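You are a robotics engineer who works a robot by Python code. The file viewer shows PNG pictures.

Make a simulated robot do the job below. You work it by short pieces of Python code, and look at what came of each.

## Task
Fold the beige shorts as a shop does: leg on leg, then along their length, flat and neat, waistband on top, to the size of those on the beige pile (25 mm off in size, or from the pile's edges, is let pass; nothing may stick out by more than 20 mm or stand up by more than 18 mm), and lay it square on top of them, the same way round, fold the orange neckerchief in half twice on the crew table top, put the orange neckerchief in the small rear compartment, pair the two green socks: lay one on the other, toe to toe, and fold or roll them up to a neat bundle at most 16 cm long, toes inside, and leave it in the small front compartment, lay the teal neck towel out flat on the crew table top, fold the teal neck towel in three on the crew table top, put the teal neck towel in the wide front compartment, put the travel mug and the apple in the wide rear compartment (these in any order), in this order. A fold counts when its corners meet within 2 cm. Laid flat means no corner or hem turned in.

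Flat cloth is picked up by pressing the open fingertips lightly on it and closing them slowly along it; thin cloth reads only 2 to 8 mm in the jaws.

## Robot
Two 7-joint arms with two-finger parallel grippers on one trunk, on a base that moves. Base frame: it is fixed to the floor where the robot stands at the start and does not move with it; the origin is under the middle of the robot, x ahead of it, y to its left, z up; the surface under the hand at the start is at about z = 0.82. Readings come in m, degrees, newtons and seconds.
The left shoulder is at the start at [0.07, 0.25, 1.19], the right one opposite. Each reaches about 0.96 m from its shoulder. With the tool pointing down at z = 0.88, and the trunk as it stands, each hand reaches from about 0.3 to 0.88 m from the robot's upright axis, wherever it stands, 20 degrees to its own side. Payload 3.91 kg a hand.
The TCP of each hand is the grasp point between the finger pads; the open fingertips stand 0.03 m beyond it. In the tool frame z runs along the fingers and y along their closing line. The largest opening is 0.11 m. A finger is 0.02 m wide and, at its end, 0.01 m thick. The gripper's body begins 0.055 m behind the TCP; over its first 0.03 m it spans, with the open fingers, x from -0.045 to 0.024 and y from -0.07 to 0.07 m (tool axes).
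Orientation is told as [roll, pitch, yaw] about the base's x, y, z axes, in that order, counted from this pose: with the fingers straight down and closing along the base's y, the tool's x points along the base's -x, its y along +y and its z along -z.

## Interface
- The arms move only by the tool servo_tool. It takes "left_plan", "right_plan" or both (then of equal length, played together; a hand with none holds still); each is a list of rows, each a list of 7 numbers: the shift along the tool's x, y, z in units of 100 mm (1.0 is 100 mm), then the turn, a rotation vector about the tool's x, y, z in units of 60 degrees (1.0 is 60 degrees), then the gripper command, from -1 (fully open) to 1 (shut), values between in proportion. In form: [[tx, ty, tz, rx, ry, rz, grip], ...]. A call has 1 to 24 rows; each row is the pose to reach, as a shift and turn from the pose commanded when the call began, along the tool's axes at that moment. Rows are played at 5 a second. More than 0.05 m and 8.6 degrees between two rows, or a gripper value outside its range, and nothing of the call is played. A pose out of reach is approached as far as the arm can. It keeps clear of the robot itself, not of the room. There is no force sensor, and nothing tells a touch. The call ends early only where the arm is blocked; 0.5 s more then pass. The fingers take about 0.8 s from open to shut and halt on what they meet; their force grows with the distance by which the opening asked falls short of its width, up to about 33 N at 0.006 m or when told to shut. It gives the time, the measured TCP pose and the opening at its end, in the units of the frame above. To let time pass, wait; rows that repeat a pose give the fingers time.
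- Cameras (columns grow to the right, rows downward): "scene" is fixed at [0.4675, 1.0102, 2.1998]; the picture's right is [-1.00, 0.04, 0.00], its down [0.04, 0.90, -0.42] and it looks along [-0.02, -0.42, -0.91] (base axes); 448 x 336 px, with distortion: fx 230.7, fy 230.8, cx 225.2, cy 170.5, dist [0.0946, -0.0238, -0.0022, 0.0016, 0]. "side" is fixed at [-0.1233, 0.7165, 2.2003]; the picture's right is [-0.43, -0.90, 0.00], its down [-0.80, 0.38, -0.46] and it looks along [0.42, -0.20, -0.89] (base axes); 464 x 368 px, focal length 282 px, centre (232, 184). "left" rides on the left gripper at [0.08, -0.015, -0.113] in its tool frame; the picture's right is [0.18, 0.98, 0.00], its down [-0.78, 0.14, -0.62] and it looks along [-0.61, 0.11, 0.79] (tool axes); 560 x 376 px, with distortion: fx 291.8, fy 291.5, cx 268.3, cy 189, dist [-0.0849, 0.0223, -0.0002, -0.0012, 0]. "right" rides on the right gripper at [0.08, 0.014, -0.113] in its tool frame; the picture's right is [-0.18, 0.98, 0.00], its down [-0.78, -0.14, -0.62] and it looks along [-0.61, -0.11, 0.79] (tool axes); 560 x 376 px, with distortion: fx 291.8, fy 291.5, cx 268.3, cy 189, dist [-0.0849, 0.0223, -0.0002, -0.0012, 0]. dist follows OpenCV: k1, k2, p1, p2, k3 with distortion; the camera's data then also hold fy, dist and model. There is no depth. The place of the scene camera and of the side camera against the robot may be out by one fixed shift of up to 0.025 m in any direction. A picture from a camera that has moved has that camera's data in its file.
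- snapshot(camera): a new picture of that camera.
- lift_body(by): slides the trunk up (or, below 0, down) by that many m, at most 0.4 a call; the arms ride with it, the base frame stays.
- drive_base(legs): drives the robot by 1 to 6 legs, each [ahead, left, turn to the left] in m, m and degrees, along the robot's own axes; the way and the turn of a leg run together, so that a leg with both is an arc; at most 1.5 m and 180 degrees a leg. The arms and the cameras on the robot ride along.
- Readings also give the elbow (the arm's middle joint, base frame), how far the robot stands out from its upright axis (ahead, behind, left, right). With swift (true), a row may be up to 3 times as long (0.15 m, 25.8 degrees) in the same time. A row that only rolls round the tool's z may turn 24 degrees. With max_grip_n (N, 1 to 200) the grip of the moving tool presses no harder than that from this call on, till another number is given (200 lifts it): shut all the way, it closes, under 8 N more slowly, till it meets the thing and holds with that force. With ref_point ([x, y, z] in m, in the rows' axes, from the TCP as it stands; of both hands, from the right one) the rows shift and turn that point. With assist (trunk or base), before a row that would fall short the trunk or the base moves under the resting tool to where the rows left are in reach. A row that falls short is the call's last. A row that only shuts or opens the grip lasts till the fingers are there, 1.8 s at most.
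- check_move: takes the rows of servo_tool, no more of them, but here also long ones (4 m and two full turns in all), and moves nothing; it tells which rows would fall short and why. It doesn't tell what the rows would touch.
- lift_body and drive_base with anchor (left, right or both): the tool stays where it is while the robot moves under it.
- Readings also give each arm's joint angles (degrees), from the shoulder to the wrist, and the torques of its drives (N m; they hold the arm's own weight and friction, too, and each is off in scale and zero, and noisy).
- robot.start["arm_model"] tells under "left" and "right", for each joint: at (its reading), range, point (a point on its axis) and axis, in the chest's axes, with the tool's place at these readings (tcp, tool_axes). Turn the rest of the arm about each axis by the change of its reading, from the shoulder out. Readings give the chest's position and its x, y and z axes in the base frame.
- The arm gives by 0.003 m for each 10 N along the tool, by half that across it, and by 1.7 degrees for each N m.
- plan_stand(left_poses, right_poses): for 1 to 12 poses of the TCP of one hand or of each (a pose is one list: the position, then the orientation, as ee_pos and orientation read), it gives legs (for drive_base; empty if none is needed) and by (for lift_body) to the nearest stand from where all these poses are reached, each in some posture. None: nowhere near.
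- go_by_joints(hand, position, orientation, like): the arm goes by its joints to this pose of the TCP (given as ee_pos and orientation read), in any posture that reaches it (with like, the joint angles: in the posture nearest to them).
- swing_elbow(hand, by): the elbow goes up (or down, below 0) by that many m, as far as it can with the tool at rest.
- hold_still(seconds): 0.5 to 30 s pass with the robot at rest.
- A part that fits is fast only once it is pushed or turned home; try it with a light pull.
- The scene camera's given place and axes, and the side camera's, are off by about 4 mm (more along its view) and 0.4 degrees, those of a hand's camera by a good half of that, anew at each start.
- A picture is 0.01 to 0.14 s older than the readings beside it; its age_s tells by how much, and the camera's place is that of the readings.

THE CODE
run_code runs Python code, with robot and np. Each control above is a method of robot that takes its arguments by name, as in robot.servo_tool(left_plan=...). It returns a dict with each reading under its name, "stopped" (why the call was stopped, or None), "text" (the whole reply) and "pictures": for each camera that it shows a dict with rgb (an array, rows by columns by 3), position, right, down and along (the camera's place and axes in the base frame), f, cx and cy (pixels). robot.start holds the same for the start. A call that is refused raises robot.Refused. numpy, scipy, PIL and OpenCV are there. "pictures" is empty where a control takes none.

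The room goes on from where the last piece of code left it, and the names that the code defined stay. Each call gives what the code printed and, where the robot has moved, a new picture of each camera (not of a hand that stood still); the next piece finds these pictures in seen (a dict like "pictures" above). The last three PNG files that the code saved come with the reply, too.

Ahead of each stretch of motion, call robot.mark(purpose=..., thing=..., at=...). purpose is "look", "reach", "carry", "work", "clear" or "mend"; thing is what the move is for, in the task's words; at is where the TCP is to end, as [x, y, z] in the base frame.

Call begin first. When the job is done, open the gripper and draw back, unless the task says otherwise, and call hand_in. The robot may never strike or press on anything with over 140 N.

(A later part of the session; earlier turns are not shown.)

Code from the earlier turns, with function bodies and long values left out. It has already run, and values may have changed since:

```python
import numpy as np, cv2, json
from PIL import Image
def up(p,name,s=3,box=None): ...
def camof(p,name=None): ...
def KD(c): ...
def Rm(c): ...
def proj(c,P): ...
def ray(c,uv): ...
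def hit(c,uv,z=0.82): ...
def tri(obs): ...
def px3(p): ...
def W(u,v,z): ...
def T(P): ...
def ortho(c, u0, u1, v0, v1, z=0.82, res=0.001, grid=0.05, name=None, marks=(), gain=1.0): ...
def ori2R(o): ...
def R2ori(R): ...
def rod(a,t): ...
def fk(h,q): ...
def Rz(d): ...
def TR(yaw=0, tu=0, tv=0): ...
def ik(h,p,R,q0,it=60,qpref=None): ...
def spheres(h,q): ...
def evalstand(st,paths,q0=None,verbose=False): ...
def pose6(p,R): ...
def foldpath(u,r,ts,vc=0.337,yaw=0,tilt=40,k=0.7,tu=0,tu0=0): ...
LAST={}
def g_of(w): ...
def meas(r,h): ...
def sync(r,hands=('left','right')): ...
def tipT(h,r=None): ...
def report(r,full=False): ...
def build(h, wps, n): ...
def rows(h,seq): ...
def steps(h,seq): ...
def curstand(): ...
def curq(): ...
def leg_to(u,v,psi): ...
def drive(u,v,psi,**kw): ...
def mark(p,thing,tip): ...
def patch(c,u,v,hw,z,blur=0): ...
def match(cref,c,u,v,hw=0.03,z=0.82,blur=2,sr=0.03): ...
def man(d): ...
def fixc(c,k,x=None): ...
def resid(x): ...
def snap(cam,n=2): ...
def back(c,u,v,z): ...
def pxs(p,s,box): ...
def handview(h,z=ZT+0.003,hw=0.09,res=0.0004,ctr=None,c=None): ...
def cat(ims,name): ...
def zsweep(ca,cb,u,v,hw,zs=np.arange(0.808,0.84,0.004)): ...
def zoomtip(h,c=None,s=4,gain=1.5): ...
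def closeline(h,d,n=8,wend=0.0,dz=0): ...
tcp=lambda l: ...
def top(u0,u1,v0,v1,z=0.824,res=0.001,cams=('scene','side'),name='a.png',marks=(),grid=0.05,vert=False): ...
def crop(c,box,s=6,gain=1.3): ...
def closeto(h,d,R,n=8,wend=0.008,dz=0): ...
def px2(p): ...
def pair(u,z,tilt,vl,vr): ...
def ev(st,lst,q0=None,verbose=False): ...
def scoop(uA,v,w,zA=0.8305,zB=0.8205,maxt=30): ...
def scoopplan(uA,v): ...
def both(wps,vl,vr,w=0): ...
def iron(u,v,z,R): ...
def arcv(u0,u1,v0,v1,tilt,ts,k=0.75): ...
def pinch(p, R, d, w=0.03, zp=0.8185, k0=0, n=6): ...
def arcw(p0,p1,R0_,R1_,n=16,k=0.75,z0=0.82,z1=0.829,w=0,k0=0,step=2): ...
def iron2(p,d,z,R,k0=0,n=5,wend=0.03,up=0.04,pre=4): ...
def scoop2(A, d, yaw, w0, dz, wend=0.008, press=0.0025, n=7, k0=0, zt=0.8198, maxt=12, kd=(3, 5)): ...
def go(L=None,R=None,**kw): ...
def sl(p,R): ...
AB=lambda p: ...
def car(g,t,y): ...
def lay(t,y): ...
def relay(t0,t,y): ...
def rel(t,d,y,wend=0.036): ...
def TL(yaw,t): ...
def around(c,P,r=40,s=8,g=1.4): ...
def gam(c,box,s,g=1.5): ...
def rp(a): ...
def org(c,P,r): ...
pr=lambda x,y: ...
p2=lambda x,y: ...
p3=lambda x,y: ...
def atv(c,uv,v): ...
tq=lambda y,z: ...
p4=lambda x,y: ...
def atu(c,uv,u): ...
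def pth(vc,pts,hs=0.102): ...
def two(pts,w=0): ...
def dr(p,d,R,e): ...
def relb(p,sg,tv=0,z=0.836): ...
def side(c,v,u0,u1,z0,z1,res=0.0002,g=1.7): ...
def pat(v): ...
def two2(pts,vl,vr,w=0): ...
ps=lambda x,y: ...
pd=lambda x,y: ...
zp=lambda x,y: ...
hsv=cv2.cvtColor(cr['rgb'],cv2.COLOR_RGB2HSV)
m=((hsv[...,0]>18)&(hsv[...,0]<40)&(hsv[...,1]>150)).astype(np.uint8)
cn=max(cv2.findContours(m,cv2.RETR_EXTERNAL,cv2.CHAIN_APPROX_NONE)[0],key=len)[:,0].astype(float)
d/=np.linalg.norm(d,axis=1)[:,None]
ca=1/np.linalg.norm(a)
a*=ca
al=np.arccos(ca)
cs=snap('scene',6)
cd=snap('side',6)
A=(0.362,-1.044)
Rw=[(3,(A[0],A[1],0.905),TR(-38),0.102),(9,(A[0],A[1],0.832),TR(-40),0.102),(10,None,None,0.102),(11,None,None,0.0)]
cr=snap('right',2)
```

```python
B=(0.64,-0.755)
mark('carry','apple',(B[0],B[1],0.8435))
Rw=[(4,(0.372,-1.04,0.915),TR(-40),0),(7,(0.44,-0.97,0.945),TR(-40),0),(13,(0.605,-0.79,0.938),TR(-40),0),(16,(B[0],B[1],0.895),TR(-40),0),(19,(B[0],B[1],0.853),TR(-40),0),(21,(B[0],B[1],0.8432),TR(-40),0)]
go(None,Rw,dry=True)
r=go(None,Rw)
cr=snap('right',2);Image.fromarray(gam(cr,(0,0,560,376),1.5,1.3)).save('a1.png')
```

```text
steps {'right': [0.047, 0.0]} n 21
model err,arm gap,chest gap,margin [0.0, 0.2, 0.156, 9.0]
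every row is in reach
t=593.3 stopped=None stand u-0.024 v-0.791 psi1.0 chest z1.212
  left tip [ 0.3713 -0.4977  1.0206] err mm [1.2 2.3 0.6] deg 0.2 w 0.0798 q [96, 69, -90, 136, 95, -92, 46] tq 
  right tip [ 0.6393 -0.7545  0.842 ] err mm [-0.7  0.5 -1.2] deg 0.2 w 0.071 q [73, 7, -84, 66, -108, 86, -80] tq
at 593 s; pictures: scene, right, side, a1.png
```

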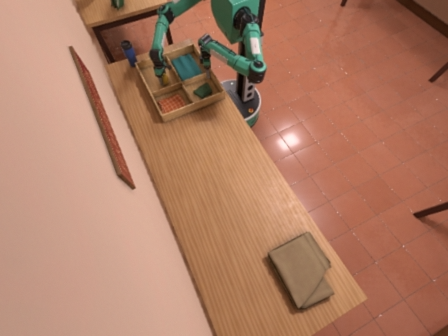

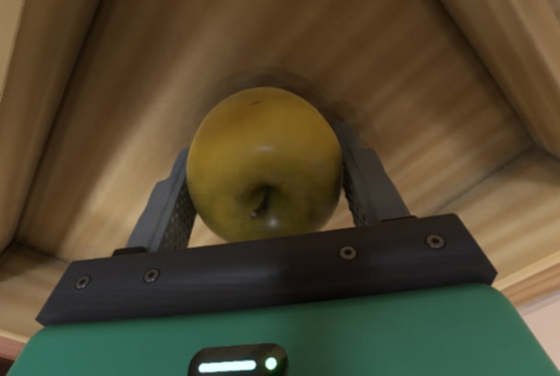

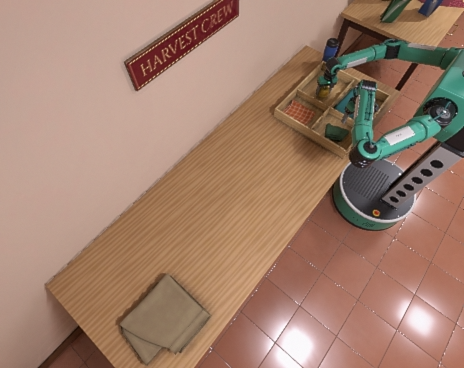

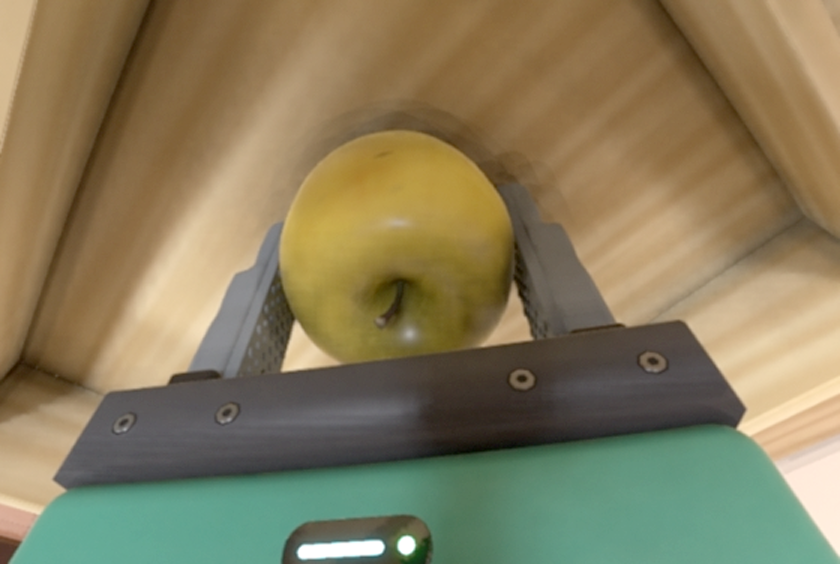

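```python
mark('clear','apple',(B[0],B[1],0.91))
Rw=[(1,(B[0],B[1],0.842),TR(-40),0.075),(3,(B[0],B[1],0.842),TR(-40),0.098),(7,(B[0],B[1],0.915),TR(-40),0.10)]
Rw2=[(11,(0.67,-0.83,1.01),TR(-28,6,0),0.10),(15,(0.72,-0.96,1.04),TR(-14,14,0),0.104),(19,(0.755,-1.053,1.035),TR(-5,20,0),0.106)]
go(None,Rw+Rw2,dry=True)
print(robot.plan_stand(right_poses=[list(W(0.785,-1.055,0.961))+[0,-20,20]]) )
```

```text
steps {'right': [0.038, 4.383]} n 19
model err,arm gap,chest gap,margin [0.0, 0.207, 0.209, 9.0]
every row is in reach
{'stopped': None, 'text': 'legs: [[0.075, 0.0, 0.0]]\nby: 0.0', 'legs': [[0.075, 0.0, 0.0]], 'by': 0.0, 'pictures': {}}
at 593 s; pictures: scene, side
```

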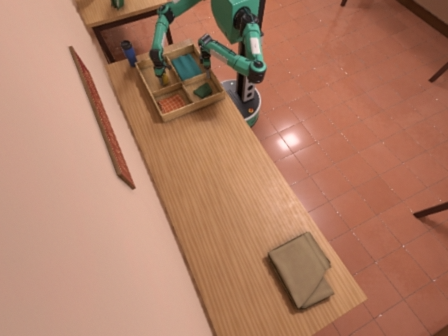

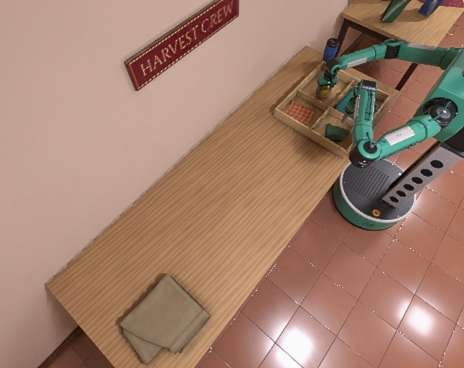

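```python
RM=TR(-5,20,0)
def tipfor(tcp_,R):
    return T(W(*tcp_)+0.03*R[:,2])
g=tipfor((0.785,-1.055,0.961),RM);print(g)
go(None,[(1,(B[0],B[1],0.915),TR(-40),0.1),(12,(0.755,-1.053,1.035),RM,0.1),(15,tuple(g),RM,0.1),(18,tuple(g+[0,0,0.10]),RM,0.1),(22,(0.67,-0.87,g[2]+0.10),RM,0.1),(24,(0.67,-0.87,g[2]+0.011),RM,0.1)],dry=True,swift=True)
```

```text
[ 0.7953 -1.055   0.9328]
steps {'right': [0.077, 5.461]} n 24
model err,arm gap,chest gap,margin [0.0, 0.206, 0.209, 9.0]
every row is in reach
at 593 s; pictures: scene, side
```

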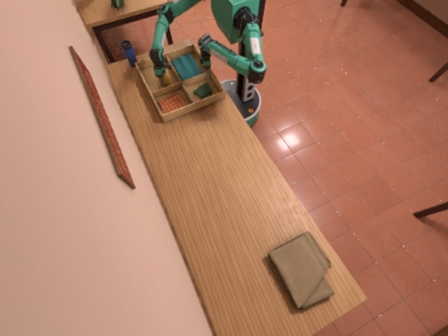

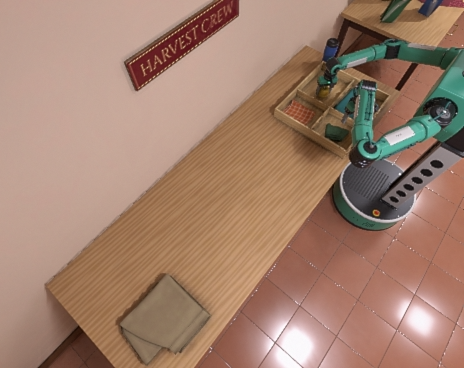

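```python
mark('clear','apple',(B[0],B[1],0.915))
r=go(None,Rw)
mark('reach','travel mug',(0.755,-1.053,1.035))
r=go(None,[(k-7,)+tuple(x) for k,*x in Rw2])
cr=snap('right',4);Image.fromarray(gam(cr,(0,0,560,376),2.5,1.2)).save('a1.png');print(T(cr['position']))
```

```text
t=595.3 stopped=None stand u-0.024 v-0.791 psi1.0 chest z1.212
  left tip [ 0.3714 -0.4975  1.0206] err mm [1.3 2.5 0.6] deg 0.2 w 0.0798 q [96, 69, -90, 136, 95, -92, 46] tq 
  right tip [ 0.6403 -0.7528  0.915 ] err mm [ 0.3  2.2 -0. ] deg 0.2 w 0.1 q [78, 8, -82, 70, -104, 92, -79] tq 
t=598.7 stopped=None stand u-0.024 v-0.791 psi1.0 chest z1.213
  left tip [ 0.3704 -0.4999  1.0226] err mm [0.3 0.2 2.6] deg 0.2 w 0.0798 q [96, 69, -90, 136, 94, -92, 46] tq 
  right tip [ 0.7528 -1.052   1.0363] err mm [-2.2  0.8  1.3] deg 0.3 w 0.1059 q [86, 39, -78, 78, -108, 82, -136] tq 
[ 0.6325 -1.0335  1.1436]
at 599 s; pictures: scene, right, side, a1.png
```

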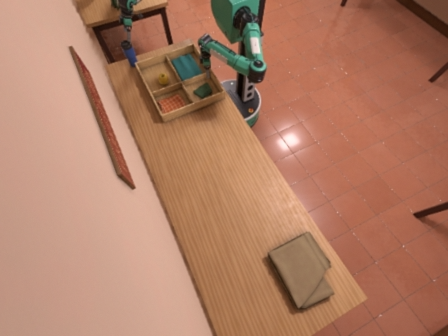

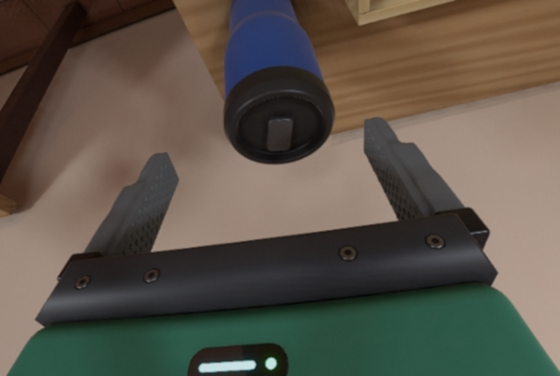

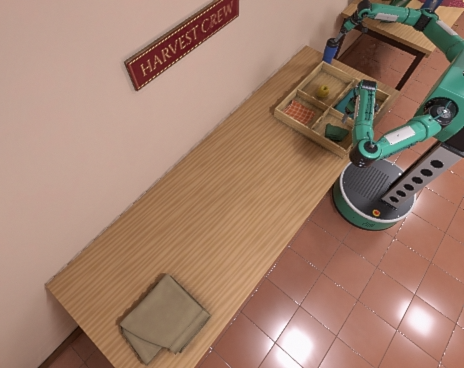

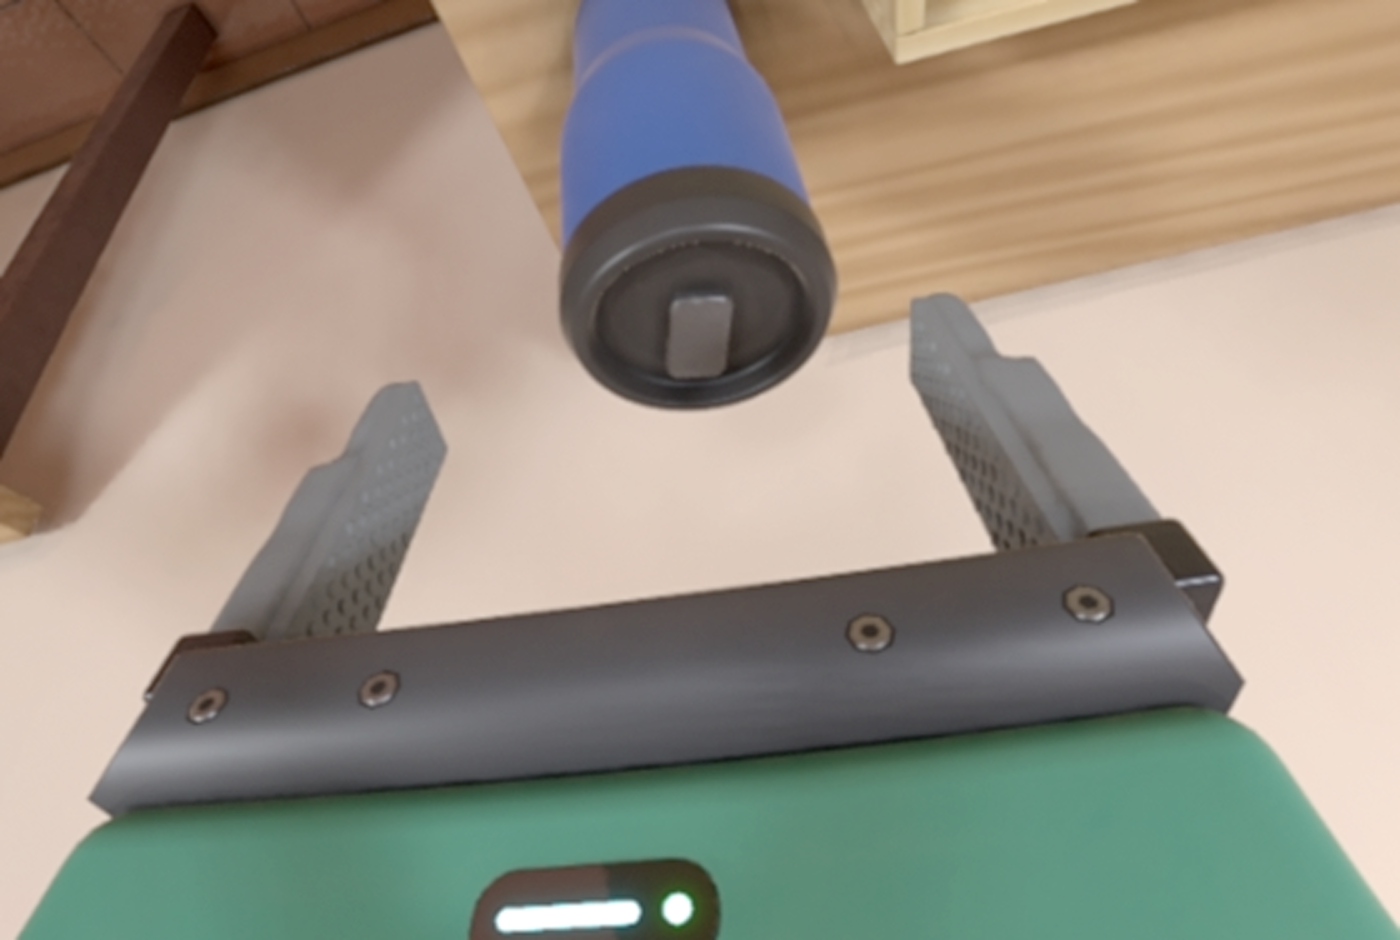

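```python
for z in(0.98,0.99,1.0,1.01):
    Pp=np.array([T(hit(cr,(x/2.5,y/2.5),z)) for x,y in[(594,320),(620,268),(700,240),(775,255),(812,305),(790,360),(695,400),(622,377)]])
    Aq=np.c_[2*Pp[:,:2],np.ones(len(Pp))];s=np.linalg.lstsq(Aq,(Pp[:,:2]**2).sum(1),rcond=None)[0];rr=np.sqrt(s[2]+s[0]**2+s[1]**2)
    e=[T(hit(cr,(x/2.5,y/2.5),z-0.008)) for x,y in[(559,305),(837,280)]]
    print(z,s[:2].round(4),round(rr,4),'outer',np.linalg.norm(e[0]-e[1]).round(4),'fixed',[proj(c,W(s[0],s[1],z)).round(1).ravel() for c in(cs,cd)])
ims=[]
for c in(cs,cd):
    x,y=proj(c,W(0.785,-1.055,0.95)).round().astype(int).ravel()[:2]
    im=np.ascontiguousarray(crop(c,(x-20,y-20,x+20,y+20),16,1.4))
    for z,col in((0.98,(255,0,0)),(0.99,(255,255,0)),(1.0,(0,255,0)),(1.01,(0,255,255))):
        q=T(hit(cr,(702/2.5,322/2.5),z));p=(proj(c,W(*q)).ravel()-[x-20,y-20]+0.5)*16;cv2.circle(im,(int(p[0]),int(p[1])),4,col,-1)
    ims.append(im)
cat(ims,'a2.png')
```

```text
0.98 [ 0.8046 -1.0506] 0.0356 outer 0.0892 fixed [array([123.8,  46.4]), array([329.2,  42.2])]
0.99 [ 0.7941 -1.0496] 0.0335 outer 0.084 fixed [array([124.7,  44.8]), array([330.9,  41.5])]
1.0 [ 0.7836 -1.0485] 0.0313 outer 0.0788 fixed [array([125.6,  43.2]), array([332.7,  40.9])]
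1.01 [ 0.7731 -1.0475] 0.0291 outer 0.0736 fixed [array([126.5,  41.6]), array([334.5,  40.2])]
at 599 s; pictures: a2.png
```

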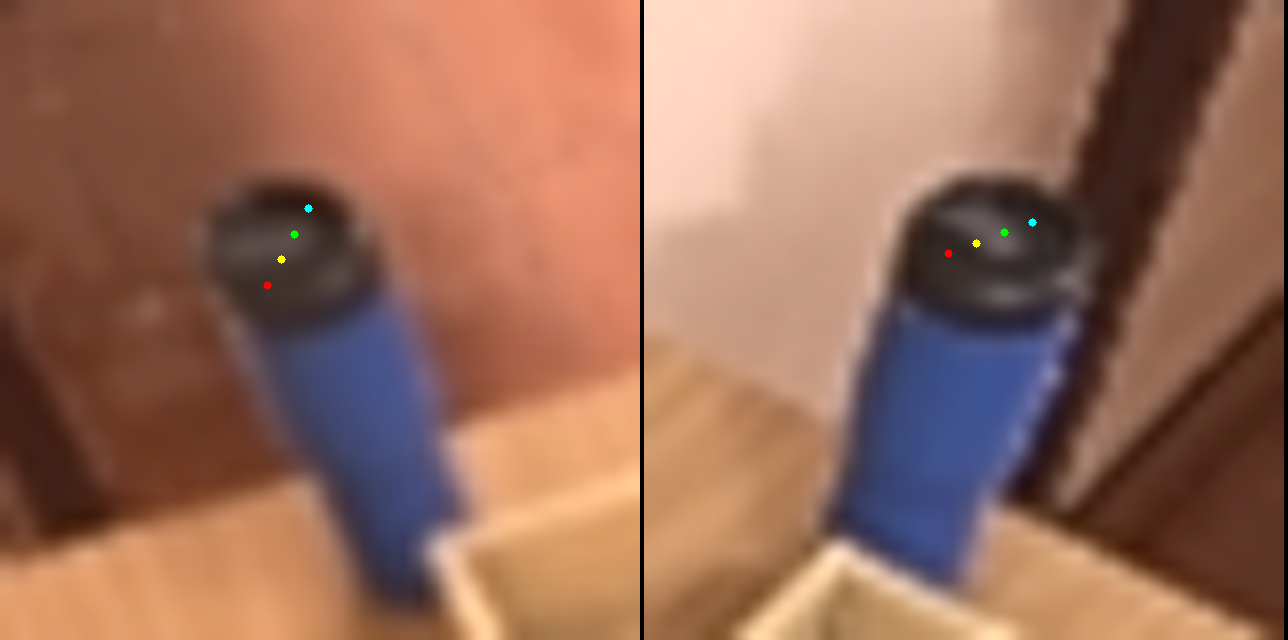

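```python
g=tipfor((0.7862,-1.0487,0.966),RM)
mark('reach','travel mug',tuple(g))
r=go(None,[(3,(0.776,-1.049,0.995),RM,0.106),(8,tuple(g),RM,0.106),(9,None,None,0.106),(10,None,None,0.0)],max_grip_n=28)
cr=snap('right',2);Image.fromarray(gam(cr,(0,0,560,376),1.5,1.3)).save('a1.png')
```

```text
t=601.4 stopped=None stand u-0.024 v-0.791 psi1.0 chest z1.213
  left tip [ 0.3702 -0.4995  1.0226] err mm [0.1 0.6 2.6] deg 0.2 w 0.0798 q [96, 69, -90, 136, 94, -92, 46] tq 
  right tip [ 0.7965 -1.0478  0.9379] err mm [0.1 0.8 0.1] deg 0.4 w 0.0797 q [80, 33, -81, 66, -111, 73, -140] tq
at 601 s; pictures: scene, right, side, a1.png
```

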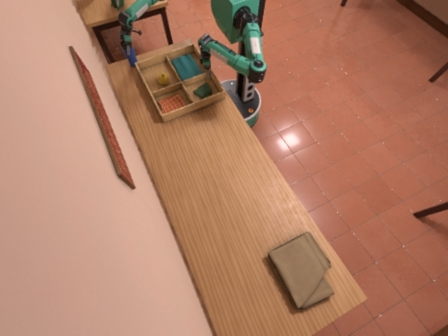

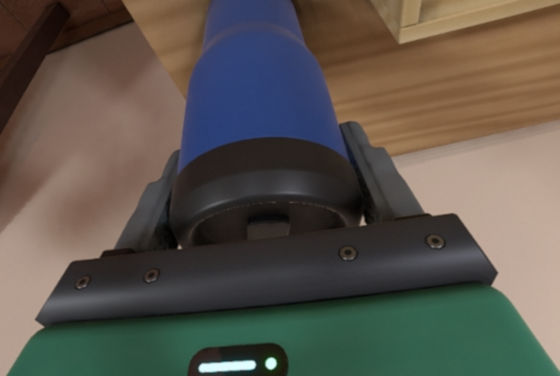

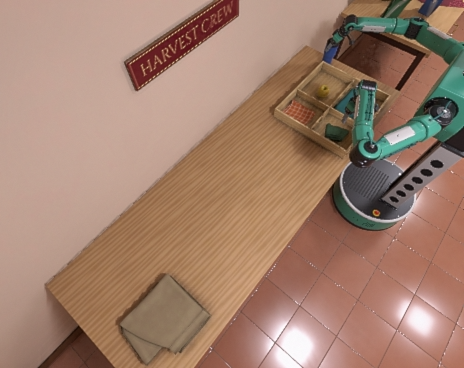

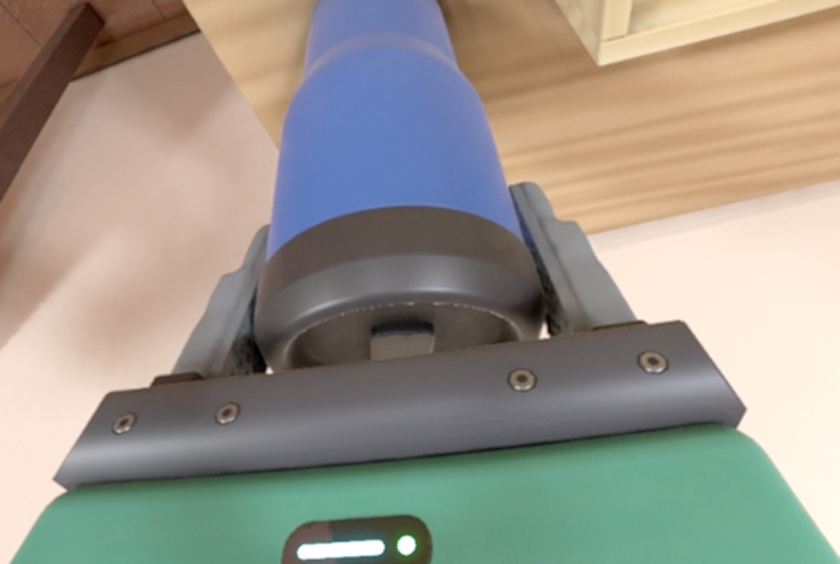

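```python
dM=np.array([0.662-0.7845,-0.874+1.0487,0])
m0=np.array(g);m1=m0+dM
mark('carry','travel mug',tuple(m1+[0,0,0.0105]))
Rw=[(2,tuple(m0+[0,0,0.02]),RM,0),(6,tuple(m0+0.03*dM+[0,0,0.095]),RM,0),(9,tuple(m0+0.3*dM+[0,0,0.11]),RM,0),(14,tuple(m0+0.92*dM+[0,0,0.105]),RM,0),(17,tuple(m1+[0,0,0.07]),RM,0),(21,tuple(m1+[0,0,0.022]),RM,0)]
r=go(None,Rw)
cr=snap('right',2);cs=snap('scene',3);cd=snap('side',3)
cat([gam(cr,(0,0,560,376),1.5,1.3),around(cs,(0.66,-0.85,0.9),28,10),around(cd,(0.66,-0.85,0.9),28,10)],'a1.png')
```

```text
t=606.1 stopped=None stand u-0.024 v-0.791 psi1.0 chest z1.214
  left tip [ 0.3712 -0.4992  1.0215] err mm [1.1 0.9 1.5] deg 0.2 w 0.0798 q [94, 69, -89, 136, 94, -92, 46] tq 
  right tip [ 0.6732 -0.873   0.9591] err mm [-0.7  0.9 -0.7] deg 0.4 w 0.0796 q [80, 27, -83, 91, -117, 84, -110] tq
at 606 s; pictures: scene, right, side, a1.png
```

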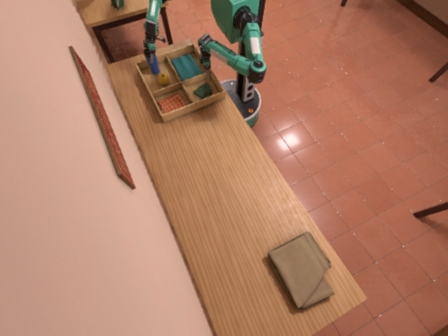

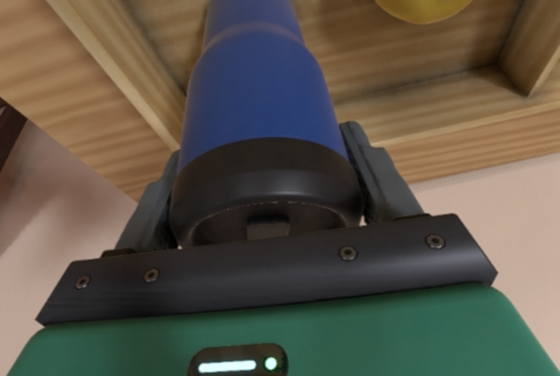

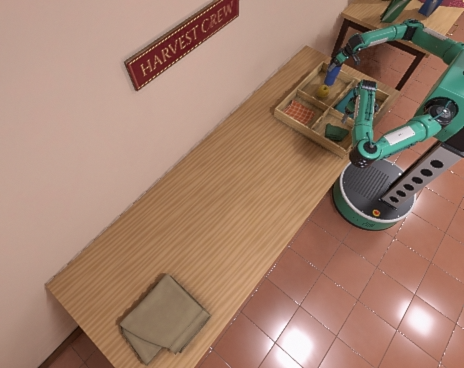

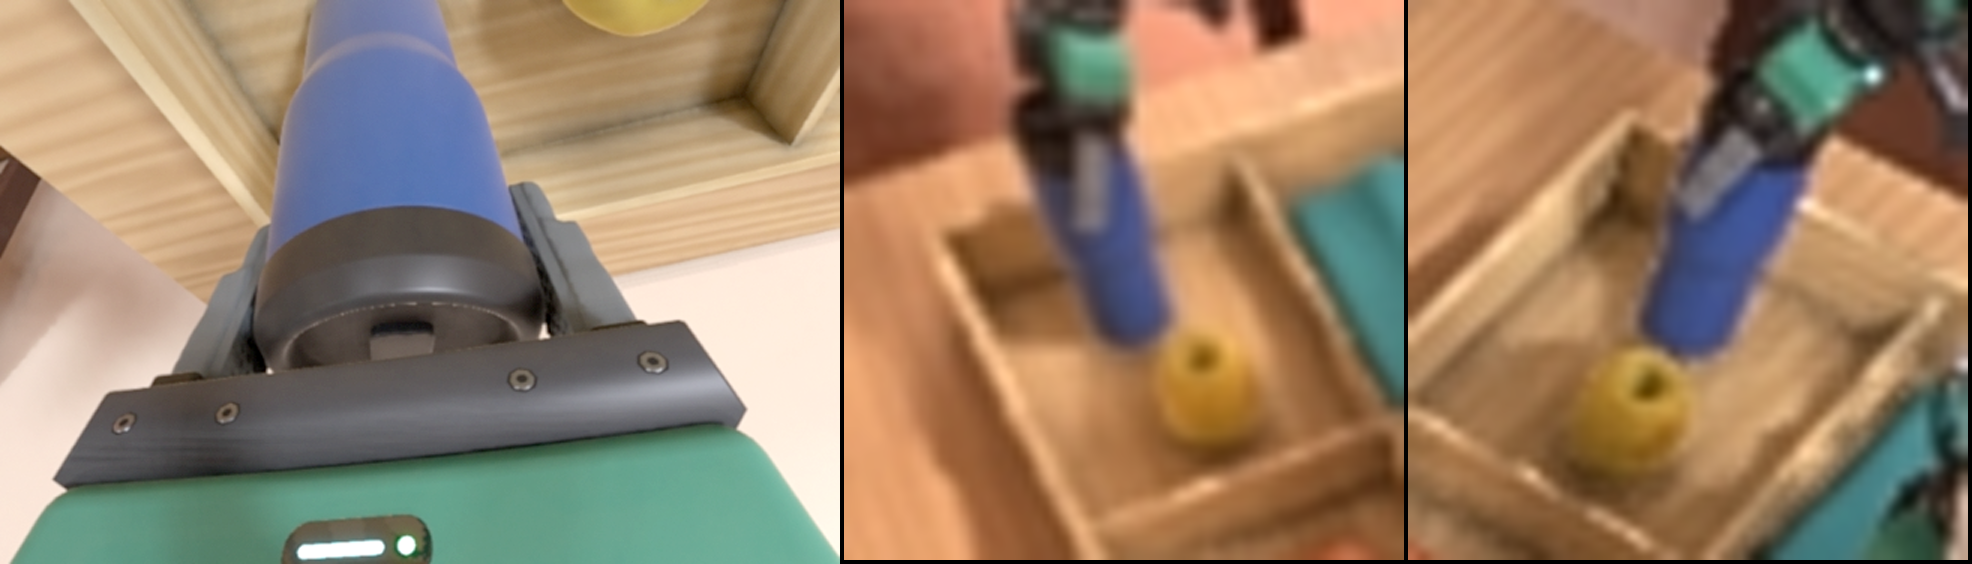

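```python
tq0=np.array(LAST['right_joint torques'])
r=go(None,[(2,tuple(m1+[0,0,0.013]),RM,0),(4,tuple(m1+[0,0,0.009]),RM,0)])
print(tq0,LAST['right_joint torques'])
```

```text
t=607.2 stopped=None stand u-0.024 v-0.791 psi1.0 chest z1.214
  left tip [ 0.3709 -0.499   1.0216] err mm [0.8 1.  1.6] deg 0.2 w 0.0798 q [94, 69, -89, 136, 94, -92, 46] tq 
  right tip [ 0.6733 -0.8731  0.9485] err mm [-0.7  0.9  1.7] deg 0.2 w 0.0796 q [80, 27, -84, 91, -118, 83, -110] tq 
[27.03  1.1  11.14  2.32 -0.53 -0.32  0.01] [24.72, 1.13, 10.13, 1.82, -0.37, -0.05, 0.05]
at 607 s; pictures: scene, right, side
```

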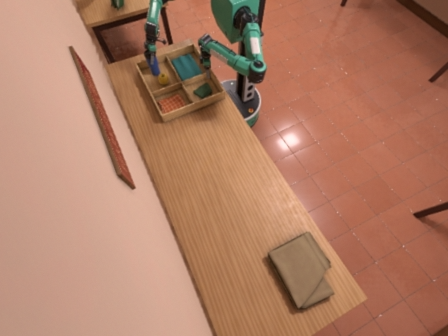

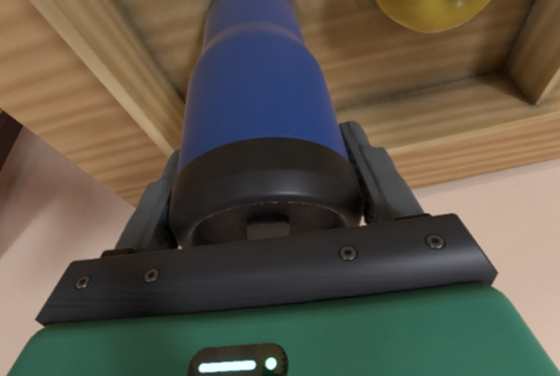

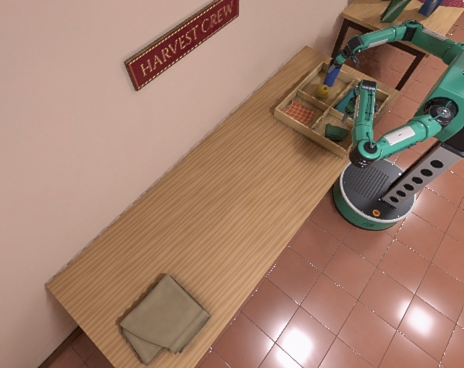

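```python
mark('clear','travel mug',(0.40,-1.02,1.04))
p=m1+[0,0,0.0105]
Rw=[(1,tuple(p),RM,0.084),(3,tuple(p),RM,0.108),(8,tuple(p+[-0.025,0,0.085]),RM,0.11),(12,(0.56,-0.92,1.06),TR(-5,12,0),0.11),(18,(0.40,-1.02,1.04),TR(-5,0,0),0.11)]
r=go([(18,None,None,0.11)],Rw)
cr=snap('right',6);cl=snap('left',4);cs=snap('scene',6);cd=snap('side',6)
cat([around(cs,(0.55,-0.72,0.86),52,8,1.3),around(cd,(0.55,-0.72,0.86),60,7,1.3)],'a1.png')
cat([gam(cr,(0,0,560,260),1.7,1.3),gam(cl,(0,0,560,260),1.7,1.3)],'a2.png')
```

```text
t=611.7 stopped=None stand u-0.024 v-0.791 psi1.0 chest z1.215
  left tip [ 0.3704 -0.4988  1.0215] err mm [0.4 1.2 1.5] deg 0.0 w 0.1081 q [94, 69, -89, 136, 94, -92, 46] tq 
  right tip [ 0.3985 -1.0193  1.0399] err mm [-1.5  0.8 -0.1] deg 0.3 w 0.1076 q [82, 58, -72, 132, -86, 101, -100] tq
at 612 s; pictures: scene, right, left, side, a1.png, a2.png
```

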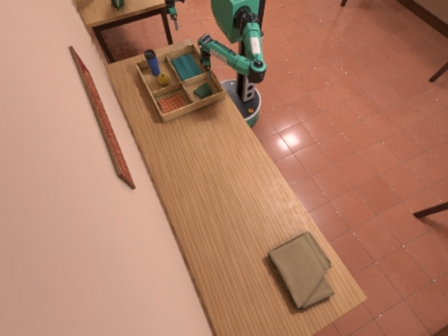

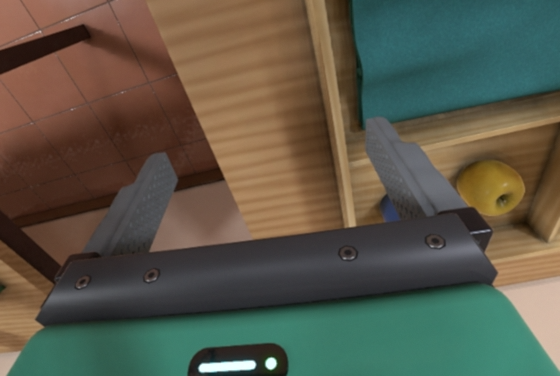

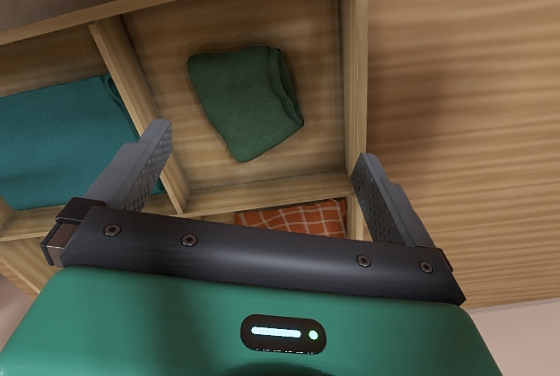

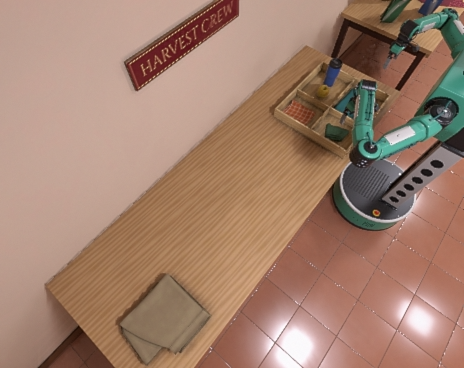

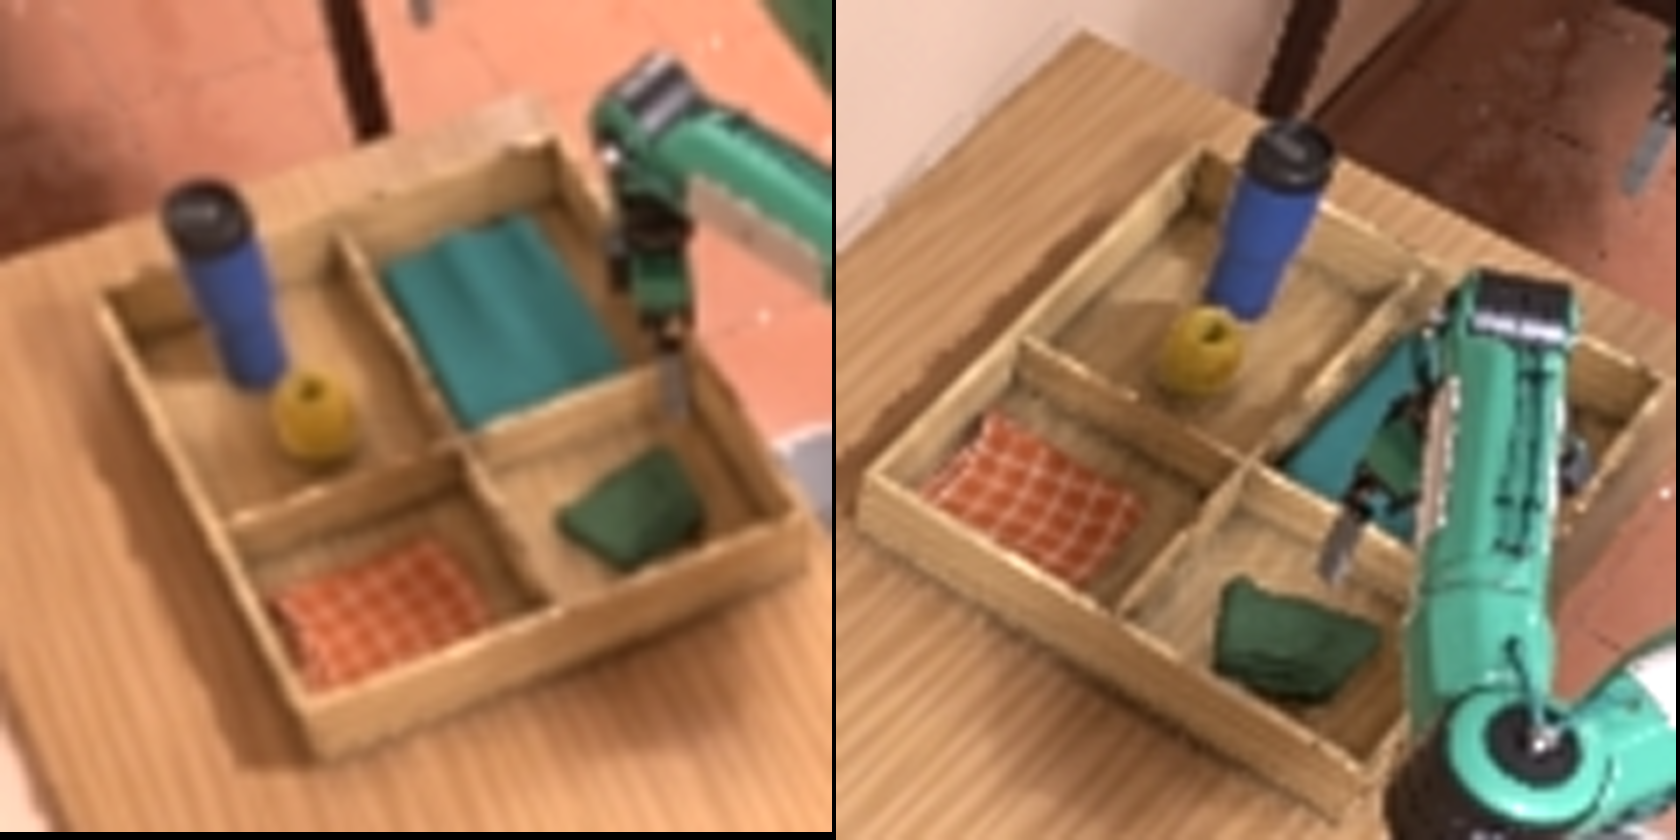

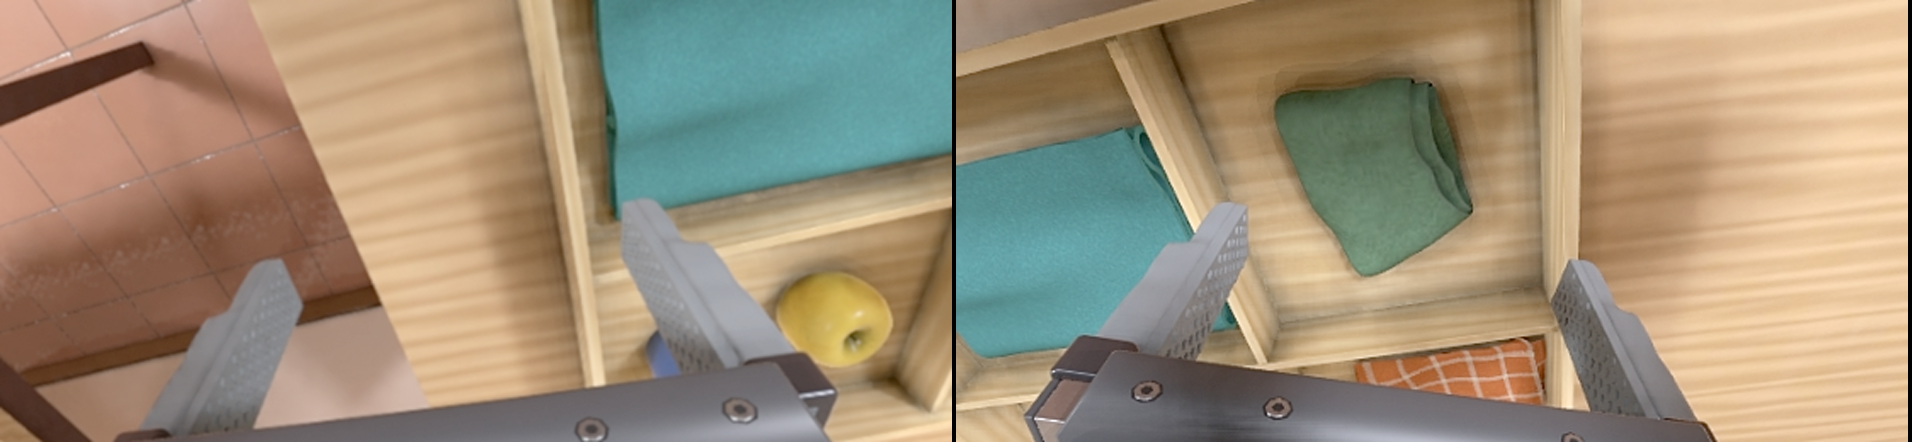

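```python
c0=T(hit(cs,(301,270),0.87));print(c0)
u_,v_=c0[:2]
cat([ortho(cs,u_-0.25,u_+0.25,v_-0.28,v_+0.28,0.86,0.0007,gain=1.5),ortho(cd,u_-0.25,u_+0.25,v_-0.28,v_+0.28,0.86,0.0007,gain=1.5)],'a1.png')
s0=robot.start['pictures']
cat([crop(s0['scene'],(250,215,350,325),7,1.4),crop(cs,(250,215,350,325),7,1.4)],'a2.png')
cat([crop(s0['side'],(105,260,225,368),7,1.4),crop(cd,(105,260,225,368),7,1.4)],'a3.png')
```

```text
[0.4749 0.8476 0.87  ]
at 612 s; pictures: a1.png, a2.png, a3.png
```

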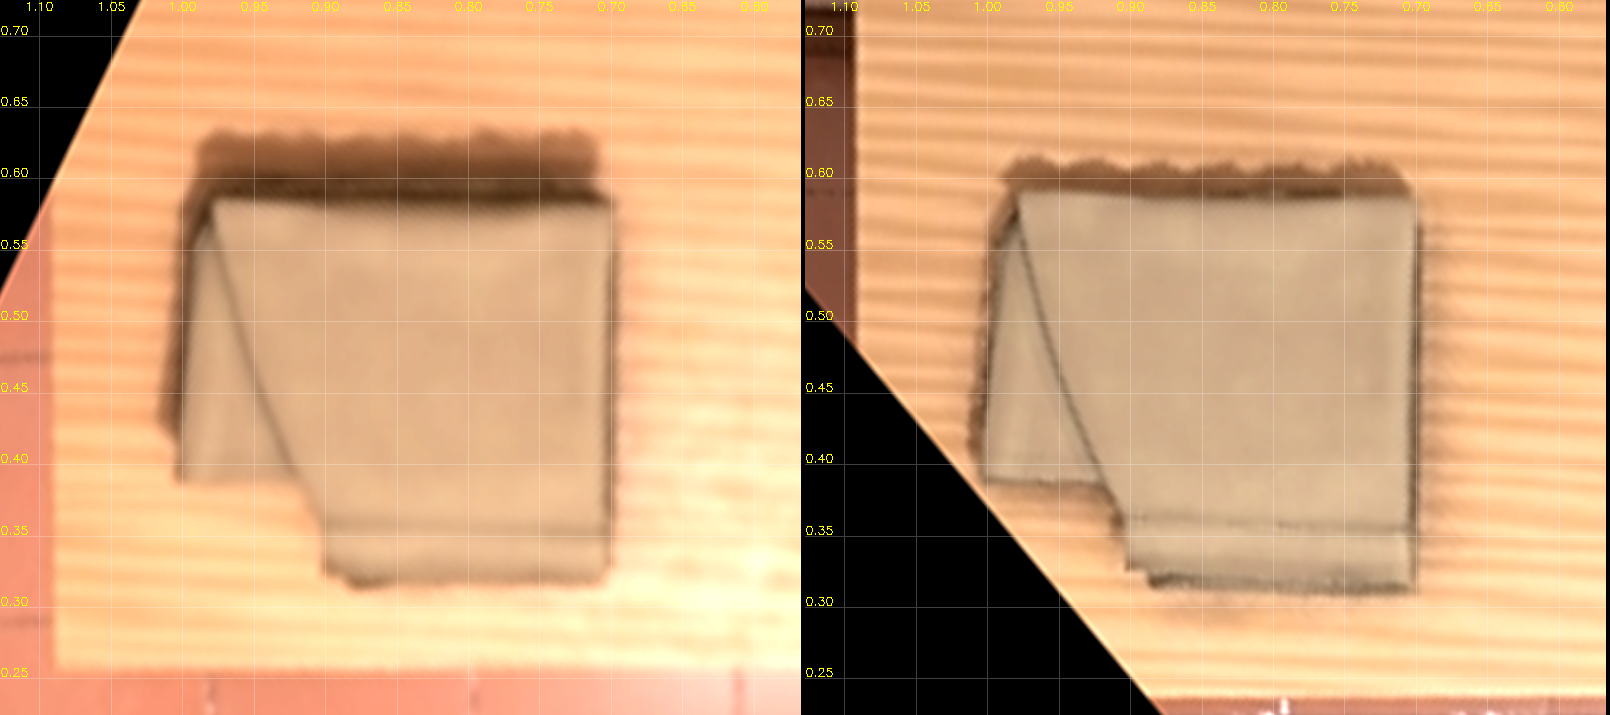

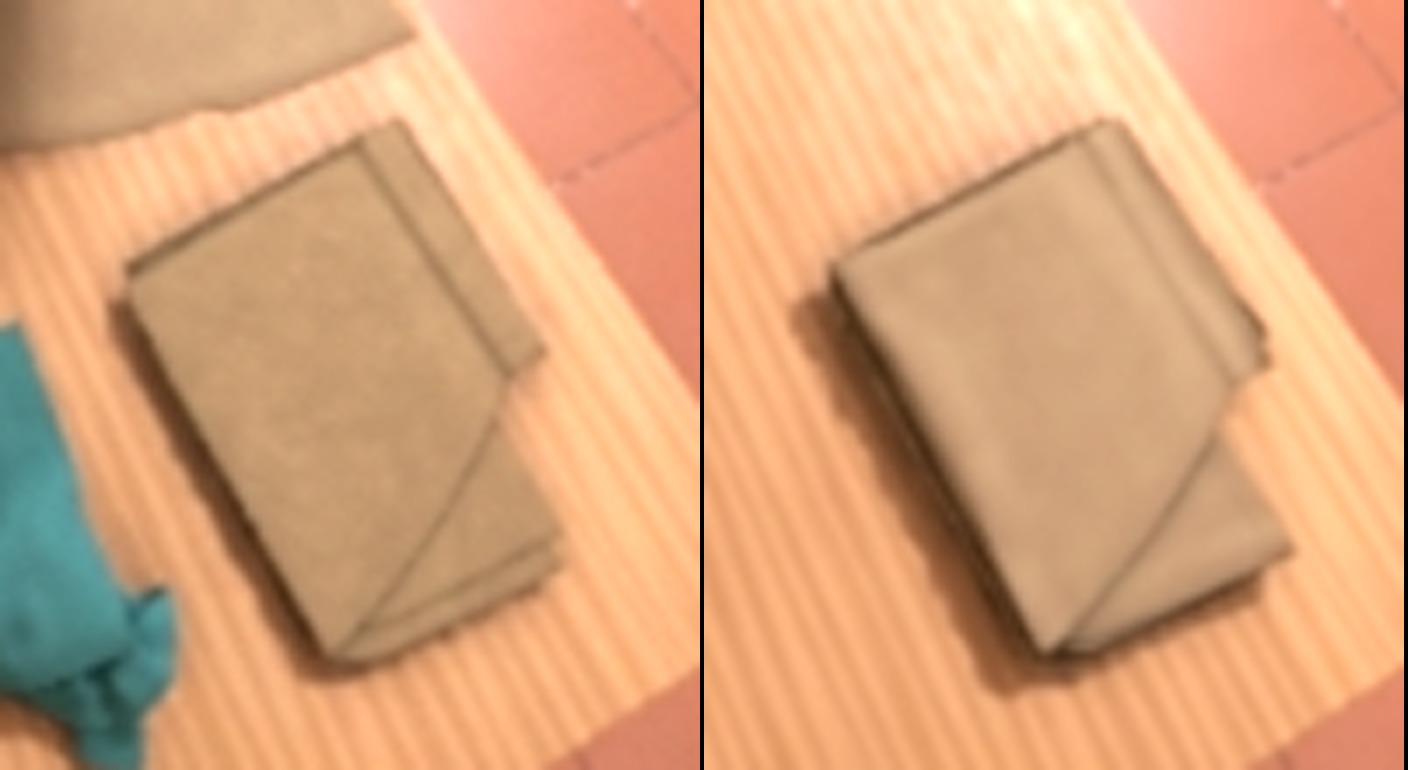

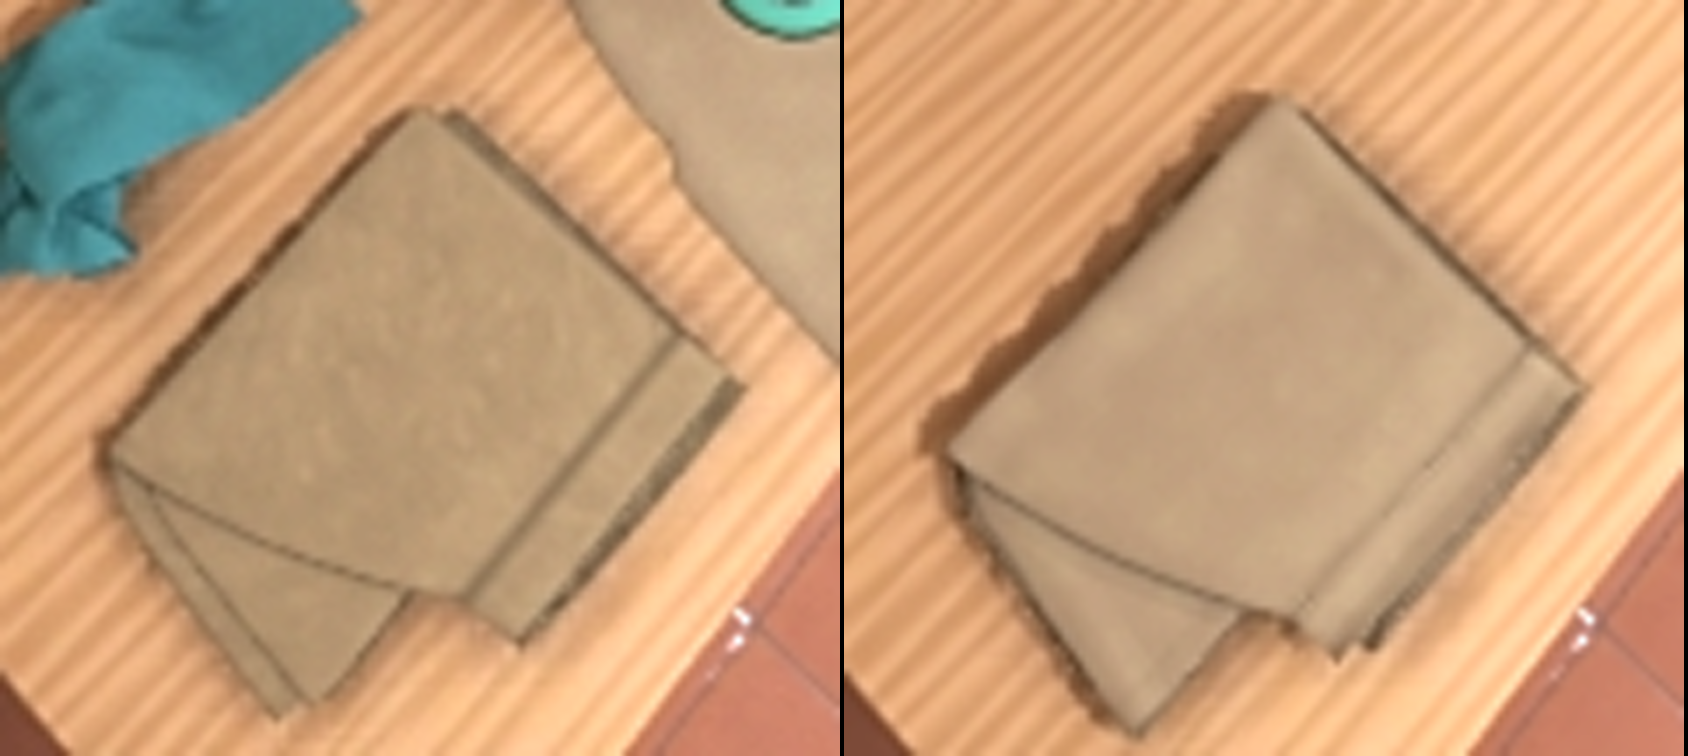

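Request:
hand_in()

```text
Handed in.
```

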